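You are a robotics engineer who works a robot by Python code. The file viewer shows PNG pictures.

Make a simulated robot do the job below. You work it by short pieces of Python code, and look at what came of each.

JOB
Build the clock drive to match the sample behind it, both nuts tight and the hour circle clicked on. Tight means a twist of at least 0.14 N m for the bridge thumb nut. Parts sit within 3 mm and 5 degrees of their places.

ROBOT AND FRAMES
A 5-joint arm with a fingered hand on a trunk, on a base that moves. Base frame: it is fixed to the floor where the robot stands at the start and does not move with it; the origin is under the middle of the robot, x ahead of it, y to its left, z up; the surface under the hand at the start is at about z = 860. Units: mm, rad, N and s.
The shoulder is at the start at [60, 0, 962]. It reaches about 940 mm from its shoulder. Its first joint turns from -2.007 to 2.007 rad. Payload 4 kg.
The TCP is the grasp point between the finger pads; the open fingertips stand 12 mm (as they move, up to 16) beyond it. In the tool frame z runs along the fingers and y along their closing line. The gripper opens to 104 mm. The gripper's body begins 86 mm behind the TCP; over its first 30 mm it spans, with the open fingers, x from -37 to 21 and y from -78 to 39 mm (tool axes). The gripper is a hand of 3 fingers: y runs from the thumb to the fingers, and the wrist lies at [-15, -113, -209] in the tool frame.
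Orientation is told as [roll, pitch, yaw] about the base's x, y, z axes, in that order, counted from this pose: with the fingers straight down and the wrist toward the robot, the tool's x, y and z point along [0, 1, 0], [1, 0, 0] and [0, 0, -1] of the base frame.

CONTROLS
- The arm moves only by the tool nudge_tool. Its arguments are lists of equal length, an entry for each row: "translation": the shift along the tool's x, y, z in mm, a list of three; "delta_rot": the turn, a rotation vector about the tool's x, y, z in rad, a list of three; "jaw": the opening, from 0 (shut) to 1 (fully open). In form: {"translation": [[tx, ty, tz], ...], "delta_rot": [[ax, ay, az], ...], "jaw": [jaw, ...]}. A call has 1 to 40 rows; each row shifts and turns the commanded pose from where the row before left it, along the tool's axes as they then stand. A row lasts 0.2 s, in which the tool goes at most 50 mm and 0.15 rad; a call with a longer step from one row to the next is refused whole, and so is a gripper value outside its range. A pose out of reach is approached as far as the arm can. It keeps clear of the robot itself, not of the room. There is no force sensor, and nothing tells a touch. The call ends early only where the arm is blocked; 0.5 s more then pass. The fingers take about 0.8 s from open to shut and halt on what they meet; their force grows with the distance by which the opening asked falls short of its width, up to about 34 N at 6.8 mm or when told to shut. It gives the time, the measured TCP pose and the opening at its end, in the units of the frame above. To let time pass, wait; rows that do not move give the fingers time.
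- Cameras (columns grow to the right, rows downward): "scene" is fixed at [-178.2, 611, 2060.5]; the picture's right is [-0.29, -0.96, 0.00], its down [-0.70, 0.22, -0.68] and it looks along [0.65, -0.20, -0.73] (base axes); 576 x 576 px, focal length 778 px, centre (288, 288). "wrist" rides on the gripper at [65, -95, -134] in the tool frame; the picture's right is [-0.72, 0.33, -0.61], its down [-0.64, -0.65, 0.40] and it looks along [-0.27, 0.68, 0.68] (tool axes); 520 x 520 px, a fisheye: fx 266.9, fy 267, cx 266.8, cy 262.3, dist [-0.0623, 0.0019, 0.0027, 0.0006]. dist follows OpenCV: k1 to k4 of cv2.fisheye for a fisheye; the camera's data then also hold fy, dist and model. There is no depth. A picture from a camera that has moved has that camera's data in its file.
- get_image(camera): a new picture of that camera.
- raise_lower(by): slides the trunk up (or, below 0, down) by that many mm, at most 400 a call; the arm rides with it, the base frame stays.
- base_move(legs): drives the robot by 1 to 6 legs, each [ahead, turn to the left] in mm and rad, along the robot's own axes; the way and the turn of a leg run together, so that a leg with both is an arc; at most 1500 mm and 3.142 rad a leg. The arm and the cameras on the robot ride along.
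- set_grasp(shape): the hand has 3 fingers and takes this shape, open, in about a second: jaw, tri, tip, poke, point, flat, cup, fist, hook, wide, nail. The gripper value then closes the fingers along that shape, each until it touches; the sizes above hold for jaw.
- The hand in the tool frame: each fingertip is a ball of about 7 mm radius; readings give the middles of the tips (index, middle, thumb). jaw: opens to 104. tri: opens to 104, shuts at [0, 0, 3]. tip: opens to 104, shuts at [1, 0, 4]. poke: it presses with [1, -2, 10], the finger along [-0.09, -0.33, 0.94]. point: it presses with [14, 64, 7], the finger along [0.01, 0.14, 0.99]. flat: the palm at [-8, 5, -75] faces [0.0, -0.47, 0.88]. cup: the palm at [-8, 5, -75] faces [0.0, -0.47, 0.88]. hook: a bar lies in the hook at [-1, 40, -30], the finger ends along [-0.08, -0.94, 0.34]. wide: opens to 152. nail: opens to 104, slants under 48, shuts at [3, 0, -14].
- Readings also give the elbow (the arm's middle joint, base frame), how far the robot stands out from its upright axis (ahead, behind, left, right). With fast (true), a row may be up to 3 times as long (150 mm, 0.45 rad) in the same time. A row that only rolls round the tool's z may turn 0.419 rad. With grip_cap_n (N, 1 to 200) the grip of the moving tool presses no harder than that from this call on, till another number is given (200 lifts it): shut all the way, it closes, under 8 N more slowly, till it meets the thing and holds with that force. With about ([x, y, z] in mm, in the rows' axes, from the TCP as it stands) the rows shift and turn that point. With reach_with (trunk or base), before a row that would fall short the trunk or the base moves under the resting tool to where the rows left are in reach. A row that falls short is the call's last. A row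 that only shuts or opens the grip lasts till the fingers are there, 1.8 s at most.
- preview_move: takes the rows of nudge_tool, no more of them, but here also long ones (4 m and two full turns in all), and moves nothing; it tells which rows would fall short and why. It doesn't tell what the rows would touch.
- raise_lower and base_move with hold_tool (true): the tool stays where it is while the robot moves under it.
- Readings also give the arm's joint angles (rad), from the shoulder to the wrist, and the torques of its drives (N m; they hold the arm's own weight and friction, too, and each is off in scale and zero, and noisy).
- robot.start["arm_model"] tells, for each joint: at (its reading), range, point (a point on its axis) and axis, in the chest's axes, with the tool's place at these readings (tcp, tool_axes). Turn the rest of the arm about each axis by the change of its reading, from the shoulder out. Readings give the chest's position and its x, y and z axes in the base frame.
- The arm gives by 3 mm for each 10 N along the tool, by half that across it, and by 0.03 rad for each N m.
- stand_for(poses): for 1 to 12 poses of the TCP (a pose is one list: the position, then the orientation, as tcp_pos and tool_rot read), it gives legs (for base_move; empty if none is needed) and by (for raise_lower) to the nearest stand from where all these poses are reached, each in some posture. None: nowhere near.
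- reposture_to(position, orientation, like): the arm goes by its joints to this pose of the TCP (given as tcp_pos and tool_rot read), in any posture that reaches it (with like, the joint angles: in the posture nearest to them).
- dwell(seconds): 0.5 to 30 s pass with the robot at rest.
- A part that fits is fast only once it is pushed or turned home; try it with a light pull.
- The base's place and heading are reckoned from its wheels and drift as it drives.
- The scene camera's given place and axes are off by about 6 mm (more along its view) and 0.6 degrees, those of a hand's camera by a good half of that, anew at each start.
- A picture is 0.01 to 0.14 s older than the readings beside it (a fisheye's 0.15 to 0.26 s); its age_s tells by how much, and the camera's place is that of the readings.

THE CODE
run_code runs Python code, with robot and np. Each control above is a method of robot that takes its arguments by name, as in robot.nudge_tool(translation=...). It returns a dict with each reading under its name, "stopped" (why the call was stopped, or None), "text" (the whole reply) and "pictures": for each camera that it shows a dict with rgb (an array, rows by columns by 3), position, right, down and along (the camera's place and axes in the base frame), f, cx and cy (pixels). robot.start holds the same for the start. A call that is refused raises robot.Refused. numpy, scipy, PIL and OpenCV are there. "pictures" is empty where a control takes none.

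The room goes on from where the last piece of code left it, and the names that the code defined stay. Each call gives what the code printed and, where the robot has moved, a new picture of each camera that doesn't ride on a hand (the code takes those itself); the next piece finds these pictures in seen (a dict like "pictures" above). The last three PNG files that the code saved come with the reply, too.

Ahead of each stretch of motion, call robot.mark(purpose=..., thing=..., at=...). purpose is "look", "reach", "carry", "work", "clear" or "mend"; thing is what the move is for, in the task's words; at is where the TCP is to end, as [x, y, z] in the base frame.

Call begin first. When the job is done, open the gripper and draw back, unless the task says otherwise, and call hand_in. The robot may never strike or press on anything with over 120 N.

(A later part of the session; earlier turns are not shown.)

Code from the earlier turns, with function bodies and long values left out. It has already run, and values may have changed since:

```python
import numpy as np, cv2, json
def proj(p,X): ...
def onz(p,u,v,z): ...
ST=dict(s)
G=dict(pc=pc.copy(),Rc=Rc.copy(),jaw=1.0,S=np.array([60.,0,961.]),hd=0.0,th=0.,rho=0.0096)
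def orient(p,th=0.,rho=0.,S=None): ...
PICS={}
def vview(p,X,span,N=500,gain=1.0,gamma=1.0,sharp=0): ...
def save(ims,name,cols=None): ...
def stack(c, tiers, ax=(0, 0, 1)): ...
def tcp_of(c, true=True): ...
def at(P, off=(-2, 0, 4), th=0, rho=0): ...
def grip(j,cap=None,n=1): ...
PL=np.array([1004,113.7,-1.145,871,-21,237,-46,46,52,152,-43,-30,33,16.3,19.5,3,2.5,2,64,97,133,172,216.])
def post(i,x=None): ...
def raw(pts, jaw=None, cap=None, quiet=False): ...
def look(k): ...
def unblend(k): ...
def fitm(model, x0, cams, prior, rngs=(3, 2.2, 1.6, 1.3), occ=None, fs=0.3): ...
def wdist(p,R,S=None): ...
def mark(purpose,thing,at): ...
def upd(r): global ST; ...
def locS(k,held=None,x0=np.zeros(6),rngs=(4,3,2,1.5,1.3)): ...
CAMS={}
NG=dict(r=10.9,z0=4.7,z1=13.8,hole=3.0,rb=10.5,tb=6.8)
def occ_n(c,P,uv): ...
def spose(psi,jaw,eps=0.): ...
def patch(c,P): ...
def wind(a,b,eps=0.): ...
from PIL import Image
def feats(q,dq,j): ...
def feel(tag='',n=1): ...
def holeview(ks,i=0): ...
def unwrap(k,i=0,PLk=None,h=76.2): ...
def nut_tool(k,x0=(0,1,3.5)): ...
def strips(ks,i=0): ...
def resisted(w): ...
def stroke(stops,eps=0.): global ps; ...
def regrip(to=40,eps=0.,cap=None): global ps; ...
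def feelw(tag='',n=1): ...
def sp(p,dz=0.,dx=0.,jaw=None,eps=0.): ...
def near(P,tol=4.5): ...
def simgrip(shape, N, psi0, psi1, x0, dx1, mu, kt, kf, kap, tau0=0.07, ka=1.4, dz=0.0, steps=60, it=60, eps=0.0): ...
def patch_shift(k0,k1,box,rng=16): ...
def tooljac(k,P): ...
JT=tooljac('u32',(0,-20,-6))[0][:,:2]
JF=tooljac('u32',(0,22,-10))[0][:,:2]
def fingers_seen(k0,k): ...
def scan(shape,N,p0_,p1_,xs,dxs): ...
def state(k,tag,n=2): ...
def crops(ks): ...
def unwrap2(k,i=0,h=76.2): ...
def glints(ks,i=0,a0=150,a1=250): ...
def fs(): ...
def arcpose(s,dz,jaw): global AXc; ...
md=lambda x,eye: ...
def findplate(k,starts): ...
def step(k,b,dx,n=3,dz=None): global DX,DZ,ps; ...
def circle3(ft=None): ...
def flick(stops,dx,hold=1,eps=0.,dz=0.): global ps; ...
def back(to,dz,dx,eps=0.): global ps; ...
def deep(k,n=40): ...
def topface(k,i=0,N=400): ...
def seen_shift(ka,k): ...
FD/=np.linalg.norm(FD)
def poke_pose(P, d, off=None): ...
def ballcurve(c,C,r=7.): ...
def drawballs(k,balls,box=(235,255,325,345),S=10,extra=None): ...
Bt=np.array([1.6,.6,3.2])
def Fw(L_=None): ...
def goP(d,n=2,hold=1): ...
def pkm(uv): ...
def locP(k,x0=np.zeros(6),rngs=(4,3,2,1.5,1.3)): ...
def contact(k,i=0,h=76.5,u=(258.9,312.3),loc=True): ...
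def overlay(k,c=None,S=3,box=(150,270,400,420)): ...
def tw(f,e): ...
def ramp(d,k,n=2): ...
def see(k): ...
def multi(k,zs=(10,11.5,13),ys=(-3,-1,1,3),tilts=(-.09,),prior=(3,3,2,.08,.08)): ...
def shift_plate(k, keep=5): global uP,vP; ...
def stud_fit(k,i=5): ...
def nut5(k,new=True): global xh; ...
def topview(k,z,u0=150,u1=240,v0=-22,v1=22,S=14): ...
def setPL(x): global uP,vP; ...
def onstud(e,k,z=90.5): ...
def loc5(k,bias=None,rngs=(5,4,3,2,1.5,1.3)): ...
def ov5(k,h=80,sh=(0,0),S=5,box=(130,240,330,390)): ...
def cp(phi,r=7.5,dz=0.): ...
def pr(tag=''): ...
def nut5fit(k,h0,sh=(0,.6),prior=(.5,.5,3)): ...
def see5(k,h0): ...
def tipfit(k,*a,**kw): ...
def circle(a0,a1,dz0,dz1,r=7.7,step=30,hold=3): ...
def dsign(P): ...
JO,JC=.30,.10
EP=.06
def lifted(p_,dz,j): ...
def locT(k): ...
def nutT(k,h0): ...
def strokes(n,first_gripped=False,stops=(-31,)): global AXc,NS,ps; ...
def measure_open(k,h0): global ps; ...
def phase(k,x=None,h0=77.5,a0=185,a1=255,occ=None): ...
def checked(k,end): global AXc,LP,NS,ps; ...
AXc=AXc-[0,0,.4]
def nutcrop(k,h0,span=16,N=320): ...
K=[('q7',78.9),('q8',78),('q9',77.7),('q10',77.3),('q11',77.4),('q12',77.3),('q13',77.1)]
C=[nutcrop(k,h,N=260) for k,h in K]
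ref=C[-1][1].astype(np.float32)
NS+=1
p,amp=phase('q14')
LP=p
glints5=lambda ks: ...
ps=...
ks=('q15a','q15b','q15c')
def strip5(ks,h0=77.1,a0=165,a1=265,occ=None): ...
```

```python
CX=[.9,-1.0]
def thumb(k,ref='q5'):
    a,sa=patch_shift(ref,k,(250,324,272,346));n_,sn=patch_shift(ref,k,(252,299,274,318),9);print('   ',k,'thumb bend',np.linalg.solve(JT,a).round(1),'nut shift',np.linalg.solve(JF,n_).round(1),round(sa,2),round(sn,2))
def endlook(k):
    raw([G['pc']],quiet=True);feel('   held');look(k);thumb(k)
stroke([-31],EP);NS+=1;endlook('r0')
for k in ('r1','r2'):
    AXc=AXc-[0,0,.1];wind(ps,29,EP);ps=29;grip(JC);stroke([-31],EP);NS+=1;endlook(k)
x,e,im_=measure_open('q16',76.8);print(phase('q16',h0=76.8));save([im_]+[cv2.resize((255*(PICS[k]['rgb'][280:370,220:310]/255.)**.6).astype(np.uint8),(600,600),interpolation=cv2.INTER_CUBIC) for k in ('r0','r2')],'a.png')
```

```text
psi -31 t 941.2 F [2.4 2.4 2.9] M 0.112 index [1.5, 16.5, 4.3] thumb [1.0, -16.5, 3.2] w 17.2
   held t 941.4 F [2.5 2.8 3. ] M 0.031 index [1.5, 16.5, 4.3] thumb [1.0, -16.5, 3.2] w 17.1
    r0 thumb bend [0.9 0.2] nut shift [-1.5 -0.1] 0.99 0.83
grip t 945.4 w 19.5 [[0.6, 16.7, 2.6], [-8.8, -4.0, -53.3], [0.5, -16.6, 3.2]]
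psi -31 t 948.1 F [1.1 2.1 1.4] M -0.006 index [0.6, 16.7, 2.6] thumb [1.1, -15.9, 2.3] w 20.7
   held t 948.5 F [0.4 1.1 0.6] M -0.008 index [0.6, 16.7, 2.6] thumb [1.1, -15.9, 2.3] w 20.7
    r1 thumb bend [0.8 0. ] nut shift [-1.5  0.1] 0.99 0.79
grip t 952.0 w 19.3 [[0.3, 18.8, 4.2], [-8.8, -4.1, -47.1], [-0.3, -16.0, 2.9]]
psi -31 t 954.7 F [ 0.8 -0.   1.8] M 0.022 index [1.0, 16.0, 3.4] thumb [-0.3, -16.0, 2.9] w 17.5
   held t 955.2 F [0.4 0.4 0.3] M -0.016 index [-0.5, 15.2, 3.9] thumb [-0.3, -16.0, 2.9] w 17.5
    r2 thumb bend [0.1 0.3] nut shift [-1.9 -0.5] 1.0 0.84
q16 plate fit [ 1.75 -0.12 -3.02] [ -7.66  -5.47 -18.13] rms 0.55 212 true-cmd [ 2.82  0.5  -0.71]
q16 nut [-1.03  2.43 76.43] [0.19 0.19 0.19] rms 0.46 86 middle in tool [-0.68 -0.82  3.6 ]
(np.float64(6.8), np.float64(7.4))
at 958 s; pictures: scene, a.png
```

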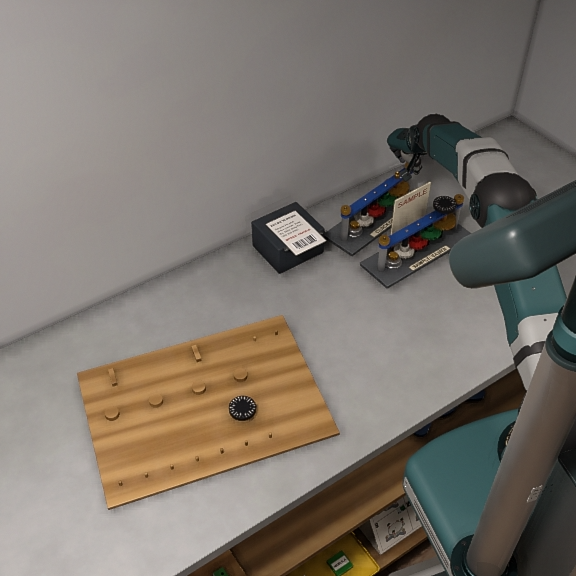

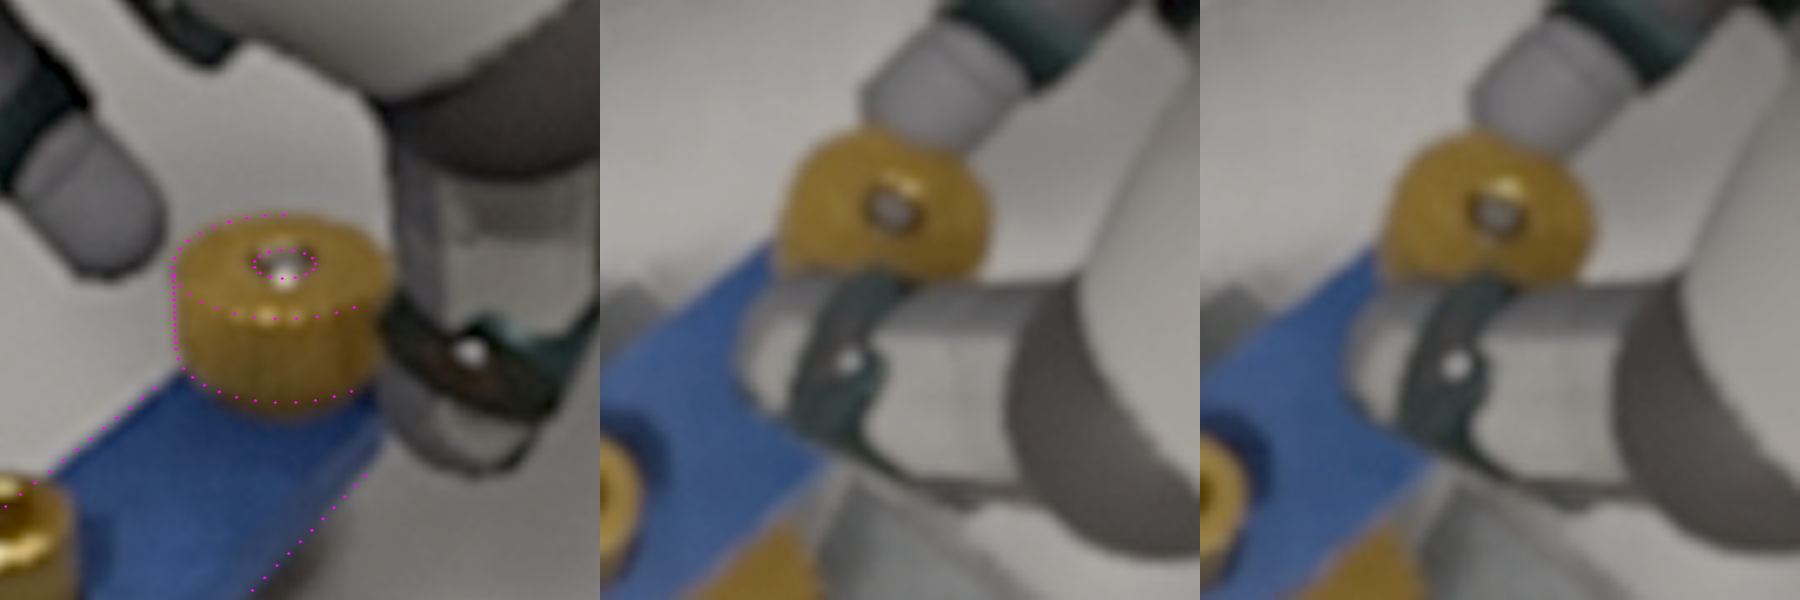

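```python
def locT(k):
    return locS(k,x0=np.array([5.4,0,-.001,.8,-.009,.013]),rngs=(4,3,2,1.5,1.3))
locT('q16');nutT('q16',76.8)
def tested(k):
    global ps,NS,AXc
    raw([spose(29,JO-.03,EP)],quiet=True) if G['jaw']>JO-.01 and False else None
    grip(JC);raw([spose(24,JC,EP)]+[spose(23,JC,EP)]*2,quiet=True);ps=23;look(k+'a')
    raw([spose(19,JC,EP)]+[spose(15.5,JC,EP)]*3,quiet=True);ps=15.5;w=feel('psi 15');look(k+'b')
    P_=[]
    for kk in (k+'a',k+'b'): unblend(kk);locT(kk);P_.append(phase(kk,h0=76.8,a0=172,a1=238))
    d=(P_[0][0]-P_[1][0]+3)%15-3;print('   7.5 degree step: nut followed by %.1f'%d,P_);return d
AXc=AXc+[-.4,-.5,-.1]
raw([spose(29,JO-.03,EP)],quiet=True)
d=tested('s0');strip5(('q16','s0a','s0b'),76.8)
if d>3.5:
    stroke([-31],EP);NS+=1;endlook('r3')
```

```text
q16 plate fit [ 4.83 -0.17  1.32] [  0.58 -10.29  13.84] rms 0.44 229 true-cmd [ 3.14  0.01 -0.26]
q16 nut [-0.89  1.93 76.79] [0.2  0.19 0.18] rms 0.45 87 middle in tool [-0.61 -0.91  3.67]
grip t 960.2 w 18.1 [[-0.2, 15.1, 4.0], [-8.4, -2.4, -52.7], [0.3, -16.6, 2.4]]
psi 15 t 962.6 F [ 0.1 -1.3 -1.1] M -0.045 index [1.0, 16.8, 4.1] thumb [0.4, -17.2, 2.8] w 18.0
s0a plate fit [6.4  0.57 0.13] [-1.4  -9.42 16.49] rms 0.45 212 true-cmd [3.16 0.55 0.55]
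s0b plate fit [6.08 1.17 0.1 ] [ -2.93 -11.29  13.5 ] rms 0.45 193 true-cmd [ 3.68 -0.25  0.07]
   7.5 degree step: nut followed by 3.5 [(np.float64(5.4), np.float64(8.3)), (np.float64(1.9), np.float64(6.9))]
at 963 s; pictures: scene, b.png
```

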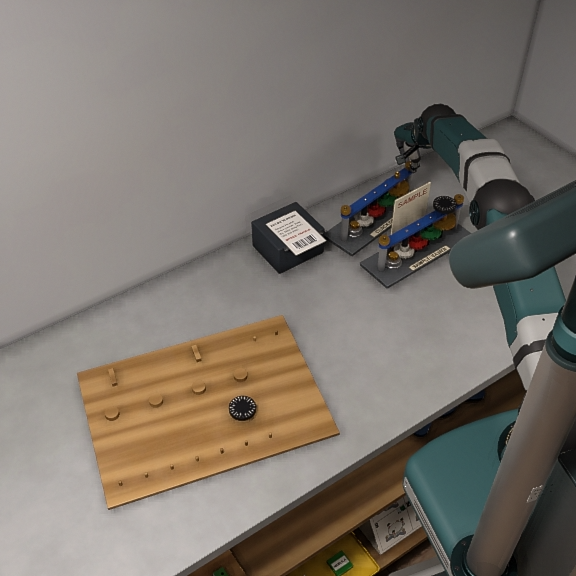

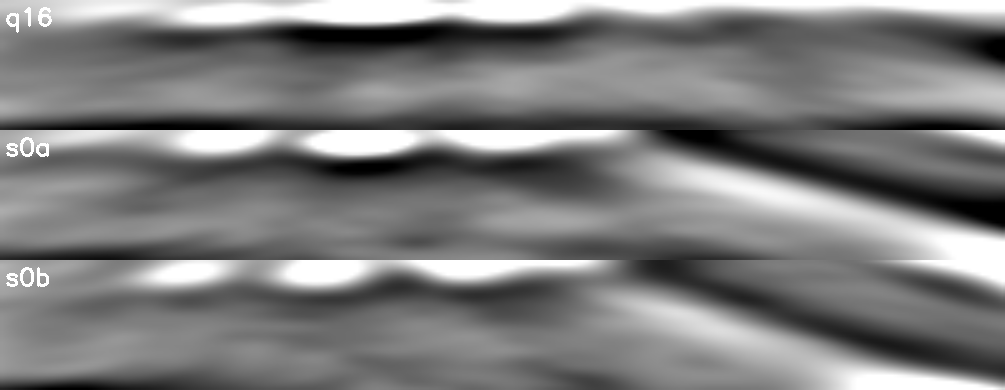

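```python
raw([spose(11.5,JC,EP)]+[spose(8,JC,EP)]*3,quiet=True);ps=8;feel('psi 8',2);look('s0c');unblend('s0c');locT('s0c')
print(phase('s0c',h0=76.8,a0=165,a1=228));strip5(('s0a','s0b','s0c'),76.8)
for k in ('q15a','q15b','q15c','s0a','s0b','s0c'): thumb(k,'q15a')
```

```text
psi 8 t 964.1 F [-0.   0.8  1.5] M 0.011 index [0.6, 14.5, 4.3] thumb [0.3, -15.8, 3.1] w 17.2
psi 8 t 964.3 F [-0.1  1.4  1.8] M 0.051 index [0.6, 14.5, 4.3] thumb [0.3, -15.8, 3.1] w 17.7
s0c plate fit [4.89 0.06 1.5 ] [-1.34 -9.24  9.59] rms 0.53 219 true-cmd [3.01 0.27 1.52]
(np.float64(15.0), np.float64(3.5))
    q15a thumb bend [-0. -0.] nut shift [-0. -0.] 1.0 1.0
    q15b thumb bend [-0.4  0.1] nut shift [ 0.5 -0.6] 0.98 0.76
    q15c thumb bend [0.3 0.6] nut shift [ 0.2 -0.2] 0.94 0.64
    s0a thumb bend [-0.4 -0.1] nut shift [ 0.7 -1.3] 0.98 0.63
    s0b thumb bend [ 0.5 -0.3] nut shift [ 2.8 -1.7] 0.97 0.48
    s0c thumb bend [-0.7  0.3] nut shift [ 0.8 -1. ] 0.94 0.45
at 964 s; pictures: scene, b.png
```

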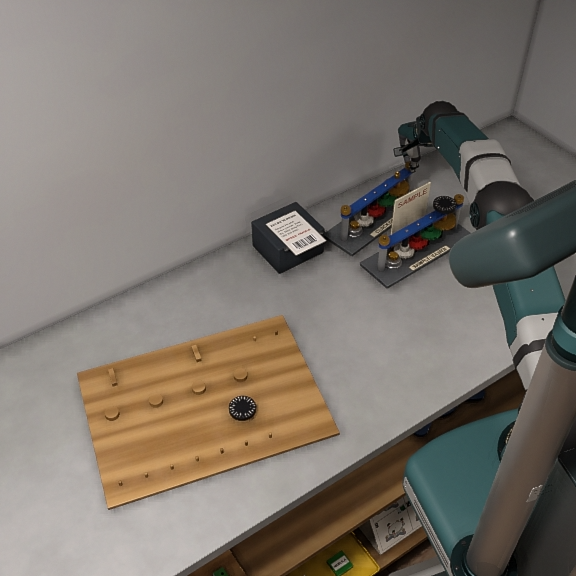

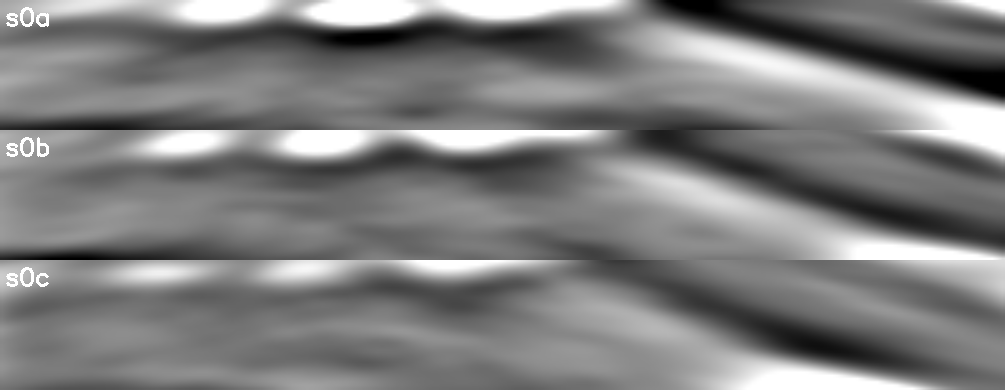

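```python
r_=spose(12,JO,.07);TH5,RH5=r_[3],r_[4];R5=orient(np.array(r_[:3]),TH5,RH5);d5=R5@FD
print('th,rho',TH5,RH5,'finger',d5,'tilt %.1f az %.0f'%(np.degrees(np.arccos(-d5[2])),np.degrees(np.arctan2(d5[1],d5[0]))))
AC=np.r_[AXc[:2],PL[3]+76.9+13.8+6.2]+[-.3,.3,0]
def cp(phi,r=8.3,dz=0.):
    B=AC+[r*np.cos(np.radians(phi)),r*np.sin(np.radians(phi)),dz];return at(B,Bt,TH5,RH5)
print([round(wdist(cp(-35,8.3,z),orient(cp(-35,8.3,z),TH5,RH5))) for z in (16,0,-30)])
mark('clear','second bridge thumb nut',cp(-35,8.3,16))
grip(.31,cap=200)
p0=G['pc'].copy();p1=cp(-35,8.3,16);a=np.array([*p0,G['th'],G['rho']]);b=np.array([*p1,TH5,RH5]);print(b-a)
raw([list(a+(b-a)*[s1,s1,s2,s1,s1]) for s1,s2 in ((0,.15),(0,.42),(.25,.7),(.7,.92),(1,1))])
upd(robot.set_grasp(shape='poke'));G['jaw']=1.
raw([G['pc']]*4,quiet=True);print(ST['fingertips'])
look('t20');unblend('t20')
def loc5(k,rngs=(4,3,2,1.5,1.3),x0=None): return locP(k,np.array([5.3,.6,-.002,.7,-.009,.010]) if x0 is None else x0,rngs=rngs)
loc5('t20');x=nut5fit('t20',76.8,(-.7,1.5))
Image.fromarray(ov5('t20',x[2],x[:2],box=(120,220,330,400))).save('a.png')
```

```text
th,rho 0.0862890685585126 -0.24729181794970514 finger [-0.26 -0.25 -0.93] tilt 21.1 az -136
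[686, 685, 684]
grip t 965.6 w 33.0 [[0.2, 23.7, 4.3], [-9.3, -4.0, -48.1], [-0.9, -24.0, 3.1]]
[ 6.88 -6.24 26.77  0.02 -0.08]
t 966.9 tcp [1091.76, -75.46, 993.0] err [-3.5 -0.5  2.9] rot err [ 3. -2. -1.] w 33.0 chest z 1134.7 tq [0.68, -27.48, -0.07, -6.95, -0.1, -0.98, -0.08]
[[1.8, 1.3, 2.6], [-8.9, -2.5, -46.6], [6.1, -2.9, -41.1]]
t20 plate fit [4.27 1.51 1.4 ] [ -2.88 -11.17   4.59] rms 0.53 240 true-cmd [0.83 0.75 2.64]
t20 nut [-0.13  1.25 77.05] [0.23 0.24 0.38] rms 0.42 117
at 970 s; pictures: scene, a.png
```

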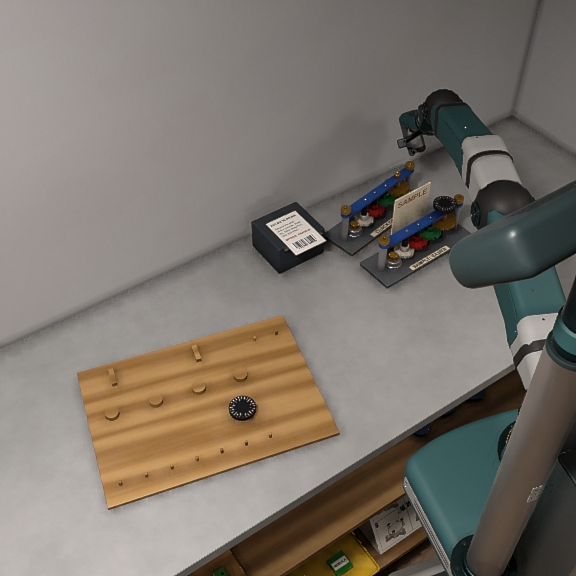

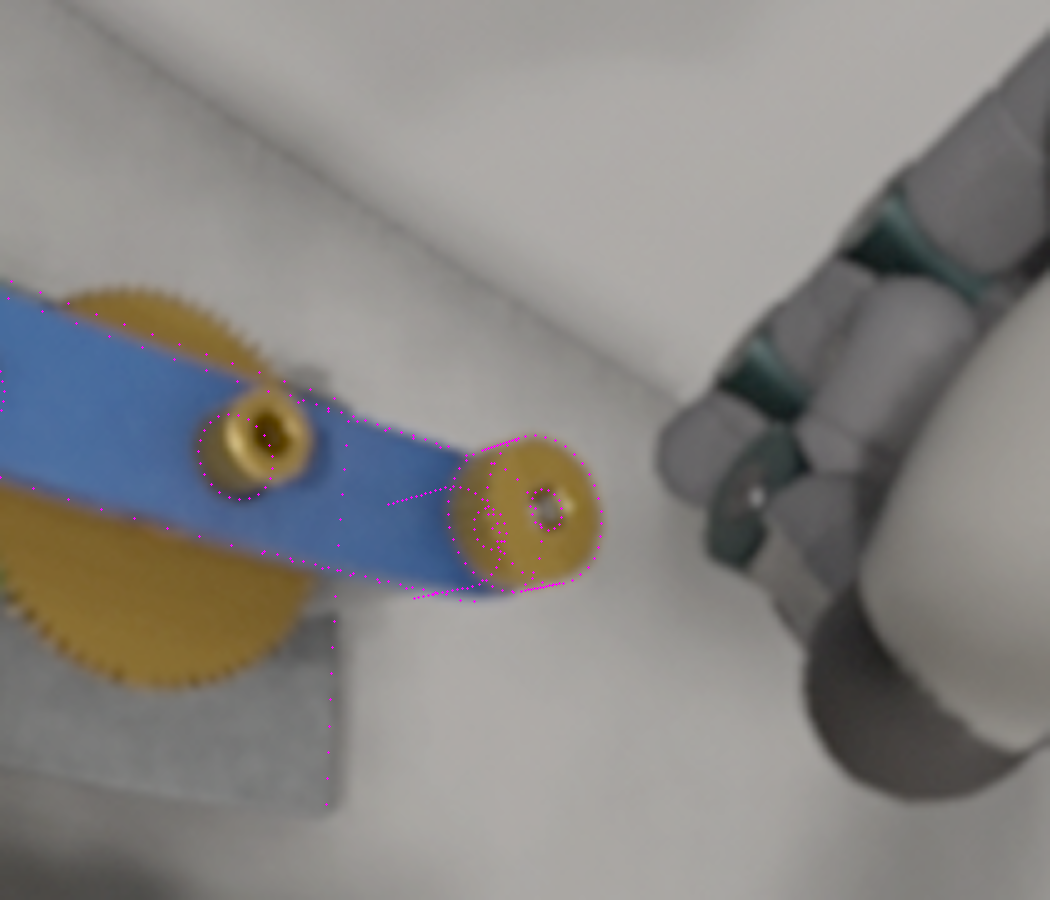

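```python
tp,tR=tcp_of(CAMS['t20']);N5=post(5)+[x[0],x[1],x[2]+13.8];rel=tp+tR@np.array([1.5,1.2,3.5])-N5;print('ball from nut top',rel)
want=np.array([8.2*np.cos(np.radians(-35)),8.2*np.sin(np.radians(-35)),6.2])
Bc=G['pc']+G['Rc']@Bt+(want-rel);TH5=.11;PT=at(Bc,Bt,TH5,RH5);print(PT-G['pc'])
mark('work','second bridge thumb nut',PT)
a=np.array([*G['pc'],G['th'],G['rho']]);b=np.array([*PT,TH5,RH5]);dz=np.array([0,0,1.,0,0])
raw([list(x_) for x_ in (a+(b-a)*[.5,.5,.3,.5,1],a+(b-a)*[.9,.9,.62,.9,1],a+(b-a)*[1,1,.85,1,1],b+dz*.8,b-dz*.5,b-dz*1.5,b-dz*1.5,b-dz*1.5,b-dz*1.5)],quiet=True);pr('touch')
def see5(k,hb=5.8,h0=76.9):
    look(k);unblend(k);loc5(k);c=CAMS[k]
    x,sd,rms,n=fitm(lambda x,eye:stack(post(5)+[x[0],x[1],h0],[(NG['r'],NG['z0'],NG['z1'],'tbs',NG['hole'])]),[-.3,1.2],[c],[1,1],occ=lambda c,P,uv:pkm(uv),rngs=(3,2,1.5,1.3))
    N=post(5)+[x[0],x[1],h0+13.8];t=tipfit(k);B=np.array(onz(c,t[0],t[1],N[2]+hb)).ravel();e=B-N;tp,tR=tcp_of(c)
    Bk=tp+tR@np.array(PICS[k]['st']['fingertips'][0])-N
    print('   contact',e[:2].round(1),'r %.1f phi %.0f'%(np.hypot(*e[:2]),np.degrees(np.arctan2(e[1],e[0]))),'tip px',t[:2].round(1),'| by reading',Bk.round(1),'| phase',phase(k,np.r_[x,h0],a0=170,a1=240))
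    x0,y0=210,275;S=8;im=cv2.resize((255*(PICS[k]['rgb'][y0:y0+75,x0:x0+75]/255.)**.6).astype(np.uint8),None,fx=S,fy=S,interpolation=cv2.INTER_CUBIC)
    a=np.linspace(0,2*np.pi,50);D=lambda q,col:[cv2.circle(im,(int((u_-x0+.5)*S),int((v_-y0+.5)*S)),1,col,-1) for u_,v_ in q]
    D(np.c_[t[0]+t[2]*np.cos(a),t[1]+t[2]*np.sin(a)],(255,0,0));D(proj(c,N+10.8*np.c_[np.cos(a),np.sin(a),0*a]),(0,0,255));D(proj(c,np.r_[B[:2],N[2]]+.5*np.c_[np.cos(a),np.sin(a),0*a]),(0,255,0))
    return e,im
occP=lambda c,P,uv:pkm(uv)
e,im=see5('t21');save([im],'a.png');strip5(('s0b','t20','t21'),76.9,occ=occP)
```

```text
ball from nut top [ 5.39 -3.34 24.44]
[  1.25  -1.35 -18.26]
touch t 971.6 ball by reading [ 4.6 -5.4 96.2] F [ 1.3 -0.1  1.1] tip [2.2, 0.1, 3.0]
t21 plate fit [ 2.24  1.78 -0.96] [ -2.62 -14.62   5.71] rms 0.51 199 true-cmd [1.7  0.07 3.08]
   contact [ 9.3 -5.3] r 10.7 phi -30 tip px [259.7 309.8] | by reading [ 6.8 -5.2  5.6] | phase (np.float64(0.7), np.float64(5.1))
at 972 s; pictures: scene, a.png, b.png
```

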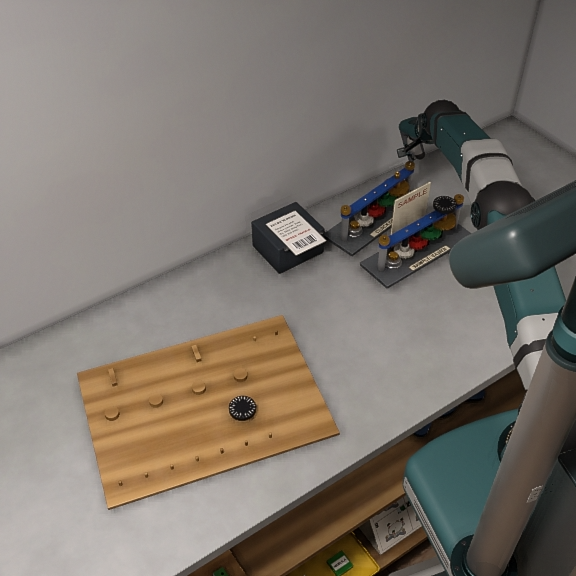

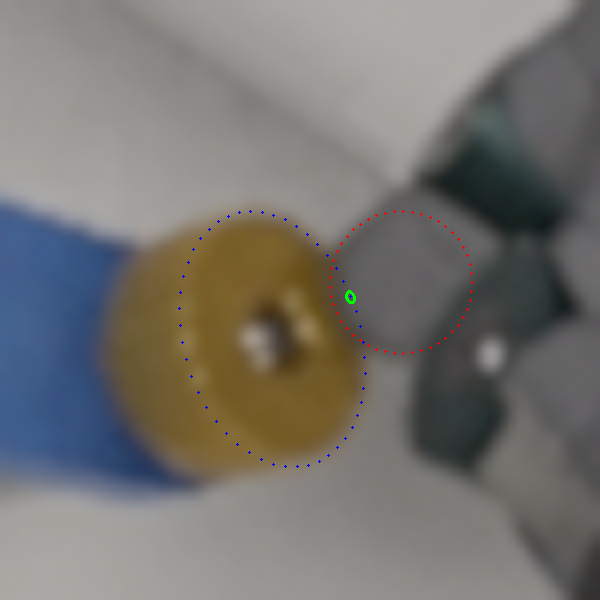

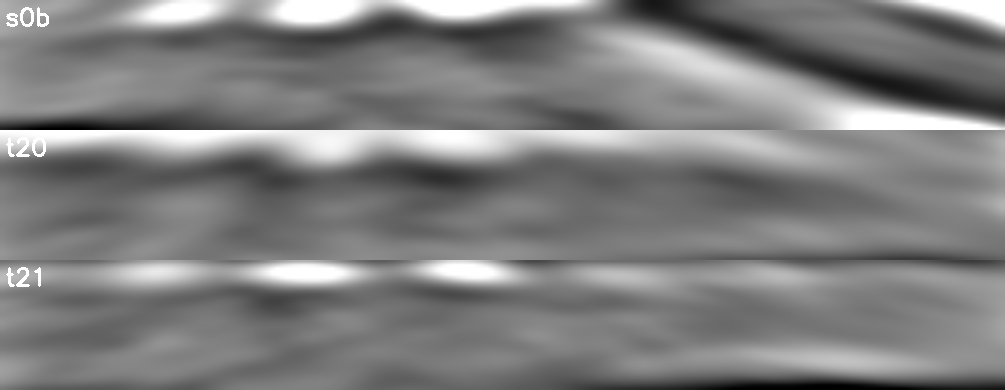

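```python
PT=PT+[-1.9,.9,-1.5]
raw([PT+[.8,-.4,1.5],PT+[0,0,1.2],PT+[0,0,0],PT+[0,0,-2],PT+[0,0,-3],PT+[0,0,-3],PT+[0,0,-3],PT+[0,0,-3]],quiet=True);pr('touch')
e,im2=see5('t22',6.0);save([im,im2],'a.png');strip5(('t20','t21','t22'),76.9,occ=occP)
```

```text
touch t 973.3 ball by reading [ 2.  -4.1 94.7] F [ 2.2 -0.5  4.2] tip [1.9, 1.4, 3.4]
t22 plate fit [ 6.05  1.09 -0.47] [ -0.41 -10.48  11.13] rms 0.50 196 true-cmd [2.43 0.02 3.42]
   contact [ 3.7 -3.2] r 4.9 phi -41 tip px [259.8 311.5] | by reading [ 6.2 -4.9  2.7] | phase (np.float64(1.7), np.float64(4.1))
at 973 s; pictures: scene, a.png, b.png
```

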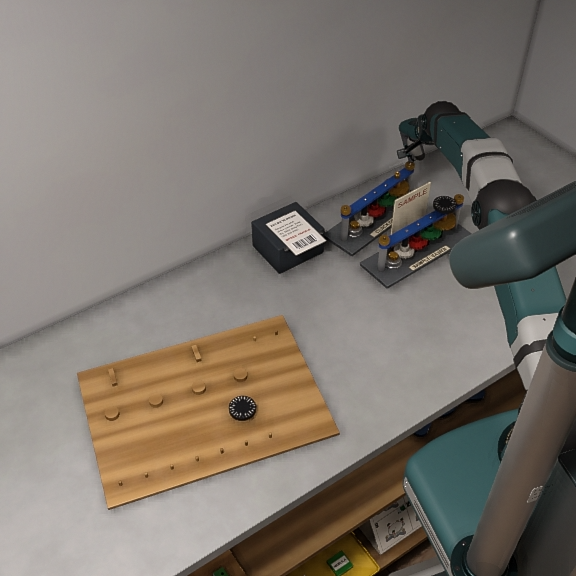

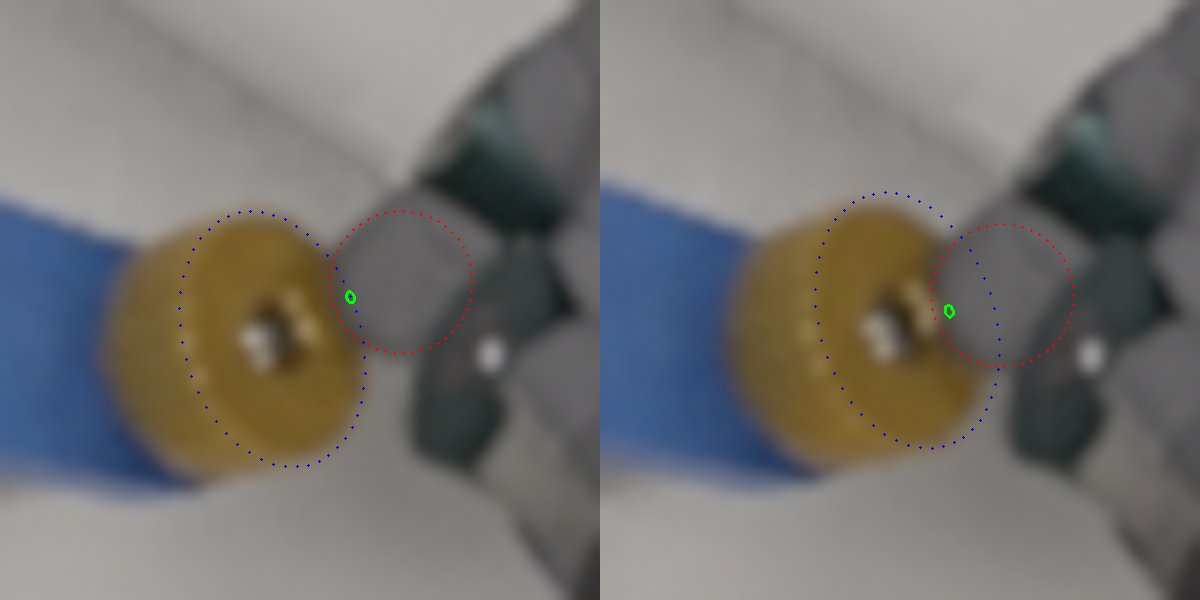

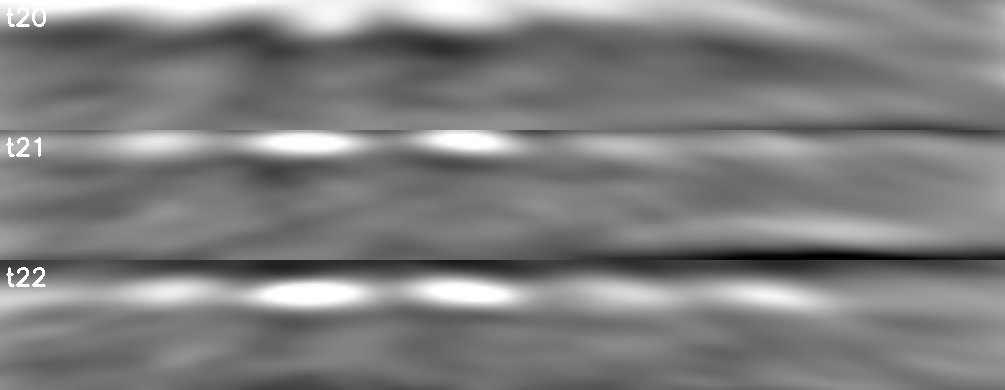

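```python
def nutpx(k):
    # the nut's top centre in the picture, from its outline on the side away from the finger
    s,sc=patch_shift('t21',k,(223,303,247,334),12);return NP21+s
c=CAMS['t21'];x21,sd,rms,n=fitm(lambda x,eye:stack(post(5)+x,[(NG['r'],NG['z0'],NG['z1'],'tbs',NG['hole'])]),[-.3,1.2,76.9],[c],[1,1,1],occ=occP,rngs=(3,2,1.5,1.3));NP21=proj(c,(post(5)+x21+[0,0,13.8])[None])[0];print(x21,NP21)
NN={}
def see5(k,hb=5.8,new=True):
    if new: look(k);unblend(k);loc5(k)
    c=CAMS[k];u=nutpx(k);N=np.array(onz(c,u[0],u[1],PL[3]+90.7)).ravel();NN[k]=N
    s,sc=patch_shift('t21',k,(256,297,273,314),8);t=np.array([259.7,310.3])+s;B=np.array(onz(c,t[0],t[1],N[2]+hb)).ravel();e=B-N
    print('   contact',e[:2].round(1),'r %.1f phi %.0f'%(np.hypot(*e[:2]),np.degrees(np.arctan2(e[1],e[0]))),'tip shift',s,'| phase',phase(k,N-post(5)-[0,0,13.8],a0=170,a1=250))
    x0,y0=210,275;S=8;im=cv2.resize((255*(PICS[k]['rgb'][y0:y0+75,x0:x0+75]/255.)**.6).astype(np.uint8),None,fx=S,fy=S,interpolation=cv2.INTER_CUBIC)
    a=np.linspace(0,2*np.pi,50);D=lambda q,col:[cv2.circle(im,(int((u_-x0+.5)*S),int((v_-y0+.5)*S)),1,col,-1) for u_,v_ in q]
    D(np.c_[t[0]+9*np.cos(a),t[1]+9*np.sin(a)],(255,0,0));D(proj(c,N+10.8*np.c_[np.cos(a),np.sin(a),0*a]),(0,0,255));D(proj(c,np.r_[B[:2],N[2]]+.5*np.c_[np.cos(a),np.sin(a),0*a]),(0,255,0))
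    return e,im
def stripN(ks,a0=165,a1=265):
    ims=[]
    for k in ks:
        c=CAMS[k];a=PL[2]+np.radians(np.linspace(a0,a1,201));z=np.linspace(2,-5,30);A,Z=np.meshgrid(a,z)
        g=patch(c,NN[k]+np.c_[10.7*np.cos(A.ravel()),10.7*np.sin(A.ravel()),Z.ravel()]).reshape(30,201,3).sum(2);g=g-cv2.GaussianBlur(g,(0,0),8)
        r=cv2.resize(np.clip(128+g*4,0,255).astype(np.uint8),(1005,80));cv2.putText(r,k,(5,25),0,.8,255,2);ims.append(r)
    Image.fromarray(np.vstack(ims)).save('b.png')
see5('t21',6.2,False);e,im=see5('t22',6.0,False)
def ramp5(d,k,n=2,hb=5.6):
    a=G['pc'].copy();b=PT+np.array(d,float);raw([a+(b-a)*(i+1)/n for i in range(n)]+[b]*2,quiet=True);f=pr('cmd %s'%(d,))
    e,im=see5(k,hb);print('   twist %.3f ratio %.2f pull toward %.0f'%(tw(f,e),np.hypot(*f[:2])/f[2],np.degrees(np.arctan2(-f[1],-f[0]))));return f,e,im
f,e,im2=ramp5([-1.5,-1.5,-14],'t23',3)
save([im,im2],'a.png');stripN(('t21','t22','t23'))
```

```text
[ 1.83  0.16 73.9 ] [243.47 316.73]
   contact [ 8.9 -5.7] r 10.6 phi -32 tip shift [0. 0.] | phase (np.float64(2.2), np.float64(3.0))
   contact [ 5.  -3.8] r 6.3 phi -37 tip shift [-0.75  1.25] | phase (np.float64(1.4), np.float64(2.7))
cmd [-1.5, -1.5, -14] t 974.4 ball by reading [ 1.9 -2.5 93.2] F [ 5.7 -0.7 19.6] tip [1.9, 1.4, 3.4]
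t23 plate fit [ 5.97  0.5  -0.08] [-1.77 -9.73 11.9 ] rms 0.48 192 true-cmd [ 3.74  1.36 13.29]
   contact [ 4.1 -3.7] r 5.5 phi -42 tip shift [-0.75  1.5 ] | phase (np.float64(2.1), np.float64(3.0))
   twist 0.018 ratio 0.29 pull toward 173
at 974 s; pictures: scene, a.png, b.png
```

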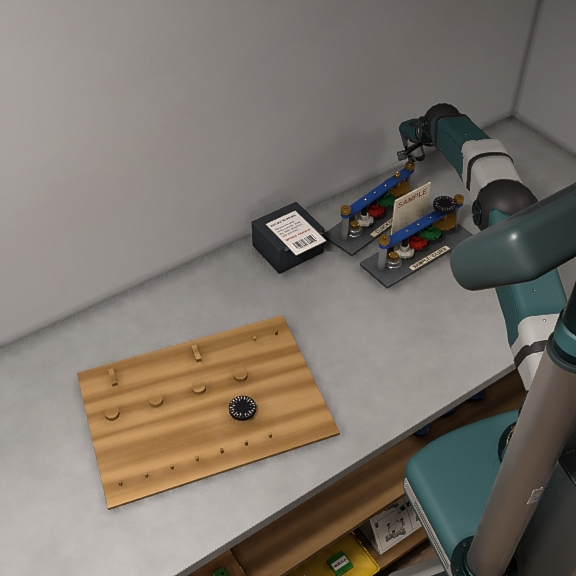

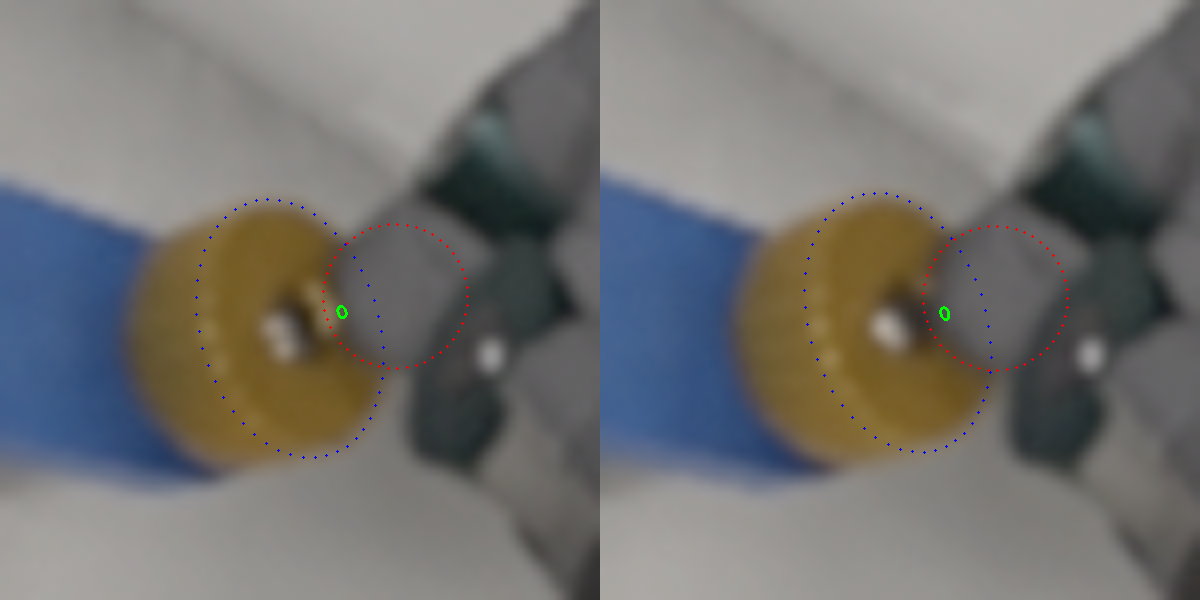

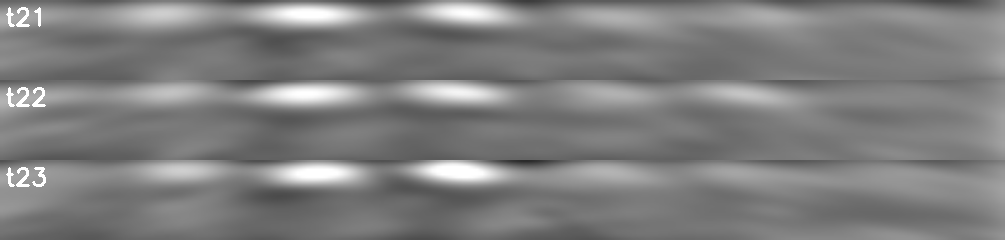

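```python
def see5(k,hb=5.8,new=True):
    if new: look(k);unblend(k);loc5(k)
    c=CAMS[k];u=nutpx(k);N=np.array(onz(c,u[0],u[1],PL[3]+90.7)).ravel();NN[k]=N
    s,sc=patch_shift('t21',k,(264,288,278,304),8);t=np.array([259.8,310.4])+s*1.25;B=np.array(onz(c,t[0],t[1],N[2]+hb)).ravel();e=B-N
    print('   contact',e[:2].round(1),'r %.1f phi %.0f'%(np.hypot(*e[:2]),np.degrees(np.arctan2(e[1],e[0]))),'tip shift',s,'| phase',phase(k,N-post(5)-[0,0,13.1],a0=170,a1=250))
    x0,y0=210,275;S=8;im=cv2.resize((255*(PICS[k]['rgb'][y0:y0+75,x0:x0+75]/255.)**.6).astype(np.uint8),None,fx=S,fy=S,interpolation=cv2.INTER_CUBIC)
    a=np.linspace(0,2*np.pi,50);D=lambda q,col:[cv2.circle(im,(int((u_-x0+.5)*S),int((v_-y0+.5)*S)),1,col,-1) for u_,v_ in q]
    D(np.c_[t[0]+9*np.cos(a),t[1]+9*np.sin(a)],(255,0,0));D(proj(c,N+10.8*np.c_[np.cos(a),np.sin(a),0*a]),(0,0,255));D(proj(c,np.r_[B[:2],N[2]]+.5*np.c_[np.cos(a),np.sin(a),0*a]),(0,255,0))
    return e,im
see5('t22',6.,False);e,im=see5('t23',5.6,False)
f,e,im2=ramp5([-.8,-5,-15],'t24',2)
save([im,im2],'a.png');stripN(('t22','t23','t24'))
```

```text
contact [ 4.9 -4.1] r 6.4 phi -40 tip shift [-0.5   1.25] | phase (np.float64(1.0), np.float64(4.8))
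   contact [ 3.7 -4.1] r 5.5 phi -48 tip shift [-0.5   1.75] | phase (np.float64(1.5), np.float64(5.9))
cmd [-0.8, -5, -15] t 975.3 ball by reading [ 2.2 -4.6 93.2] F [ 5.1  3.6 19.9] tip [2.4, -1.9, 3.2]
t24 plate fit [ 6.84  1.06 -0.8 ] [ -2.59 -10.21  11.3 ] rms 0.49 194 true-cmd [ 3.8   3.08 14.05]
   contact [ 3.4 -5.4] r 6.4 phi -58 tip shift [-0.75  2.5 ] | phase (np.float64(13.6), np.float64(4.7))
   twist 0.040 ratio 0.32 pull toward -145
at 975 s; pictures: scene, a.png, b.png
```

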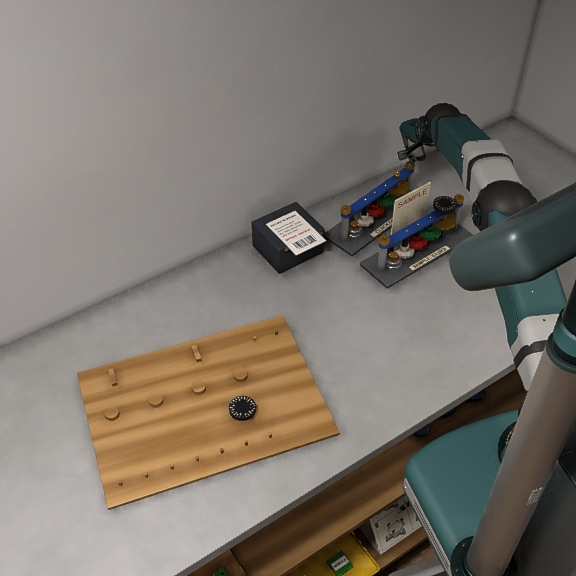

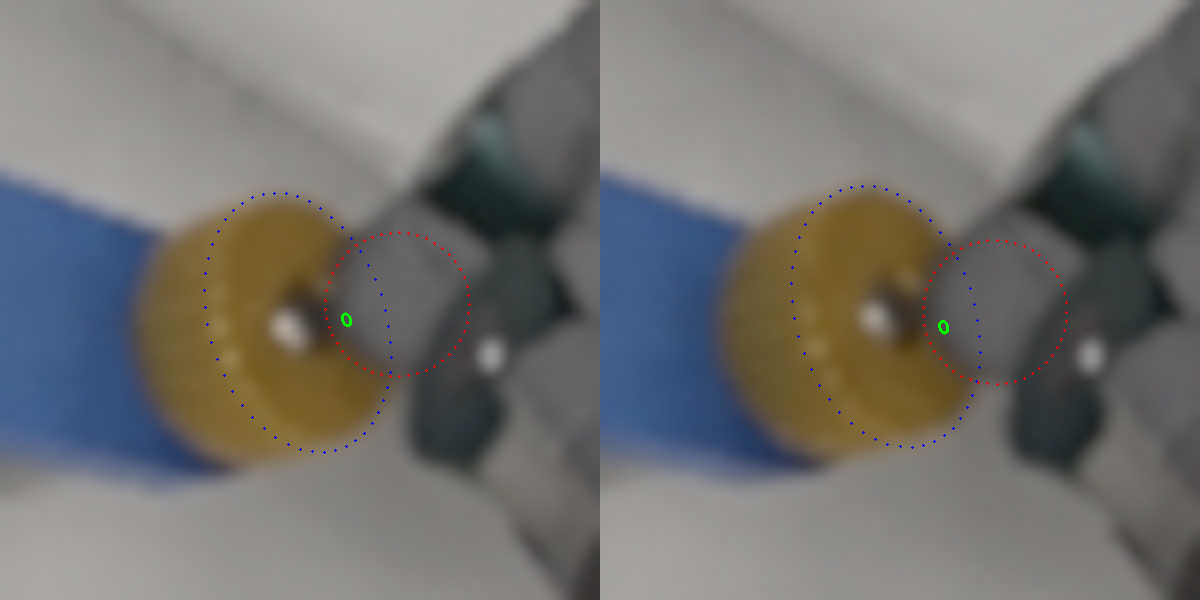

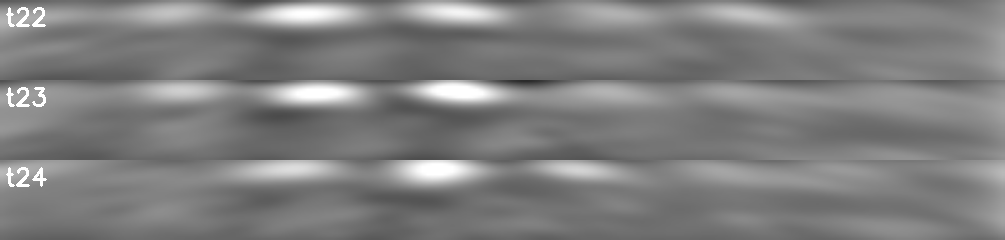

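```python
f,e,im1=ramp5([-2.8,-8,-23],'t25',3,5.4)
ims=[im1];ks=['t23','t24','t25']
if 5.5<np.hypot(*e[:2])<8.6 and np.hypot(*f[:2])/f[2]<.45:
    f,e,im2=ramp5([-5,-10.3,-29],'t26',2,5.3);ims.append(im2);ks.append('t26')
save(ims,'a.png');stripN(ks)
```

```text
cmd [-2.8, -8, -23] t 976.9 ball by reading [ 1.5 -8.5 93.1] F [ 4.8  4.3 30.4] tip [1.7, -1.4, 2.3]
t25 plate fit [ 5.21  0.97 -1.16] [ -3.68 -13.01  11.01] rms 0.50 191 true-cmd [ 4.43  2.69 21.69]
   contact [-0.2 -8. ] r 8.0 phi -91 tip shift [-2.    3.75] | phase (np.float64(0.3), np.float64(5.0))
   twist 0.038 ratio 0.21 pull toward -138
cmd [-5, -10.3, -29] t 977.9 ball by reading [-0.7 -7.5 92.6] F [ 5.2  6.6 37.2] tip [1.5, -0.2, 2.7]
t26 plate fit [4.66 0.77 0.07] [ -2.07 -12.49   9.6 ] rms 0.47 192 true-cmd [ 4.93  5.07 28.36]
   contact [ 0.6 -8.5] r 8.5 phi -86 tip shift [-0.75  2.25] | phase (np.float64(14.5), np.float64(7.9))
   twist 0.049 ratio 0.23 pull toward -128
at 978 s; pictures: scene, a.png, b.png
```

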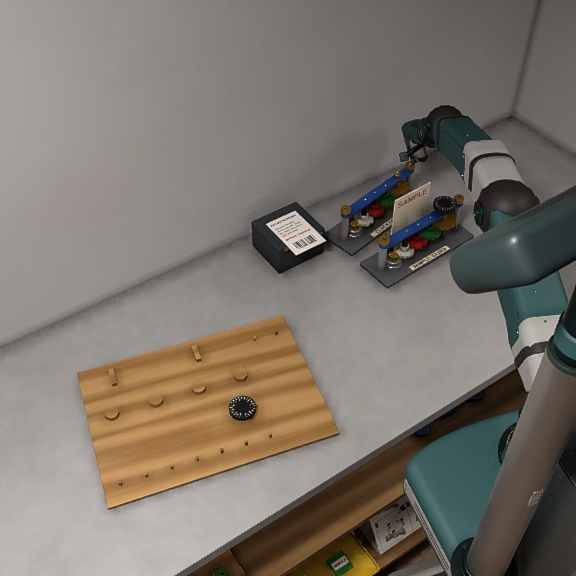

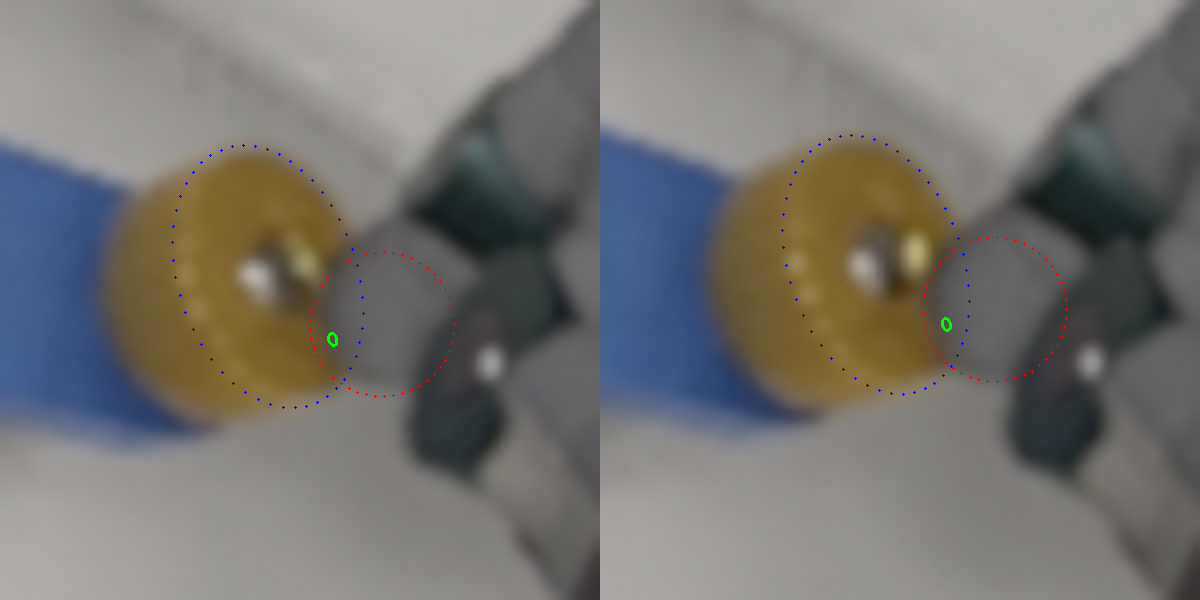

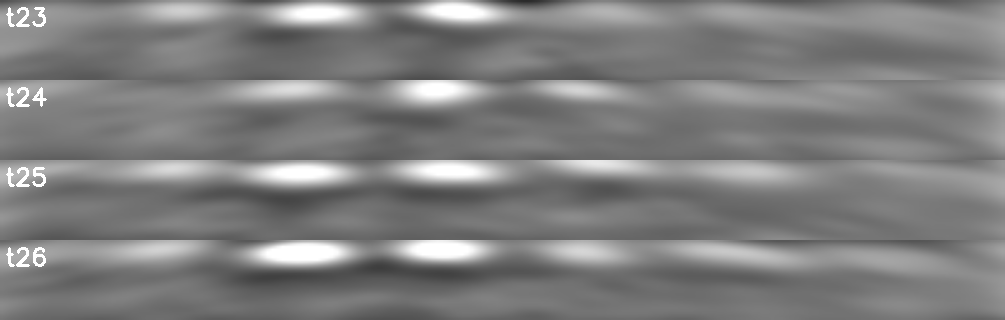

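```python
f,e,im1=ramp5([-7.2,-6.8,-29],'t27',2,5.3)
save([im2,im1],'a.png');stripN(['t25','t26','t27'])
```

```text
cmd [-7.2, -6.8, -29] t 979.1 ball by reading [-3.9 -7.3 92.1] F [ 5.7  2.9 36.7] tip [1.8, 2.0, 4.2]
t27 plate fit [5.57 1.74 0.06] [-1.13 -9.19 16.01] rms 0.47 197 true-cmd [ 5.11  2.01 27.42]
   contact [ 0.8 -8.2] r 8.2 phi -84 tip shift [0.25 0.  ] | phase (np.float64(13.7), np.float64(7.8))
   twist 0.049 ratio 0.17 pull toward -153
at 979 s; pictures: scene, a.png, b.png
```

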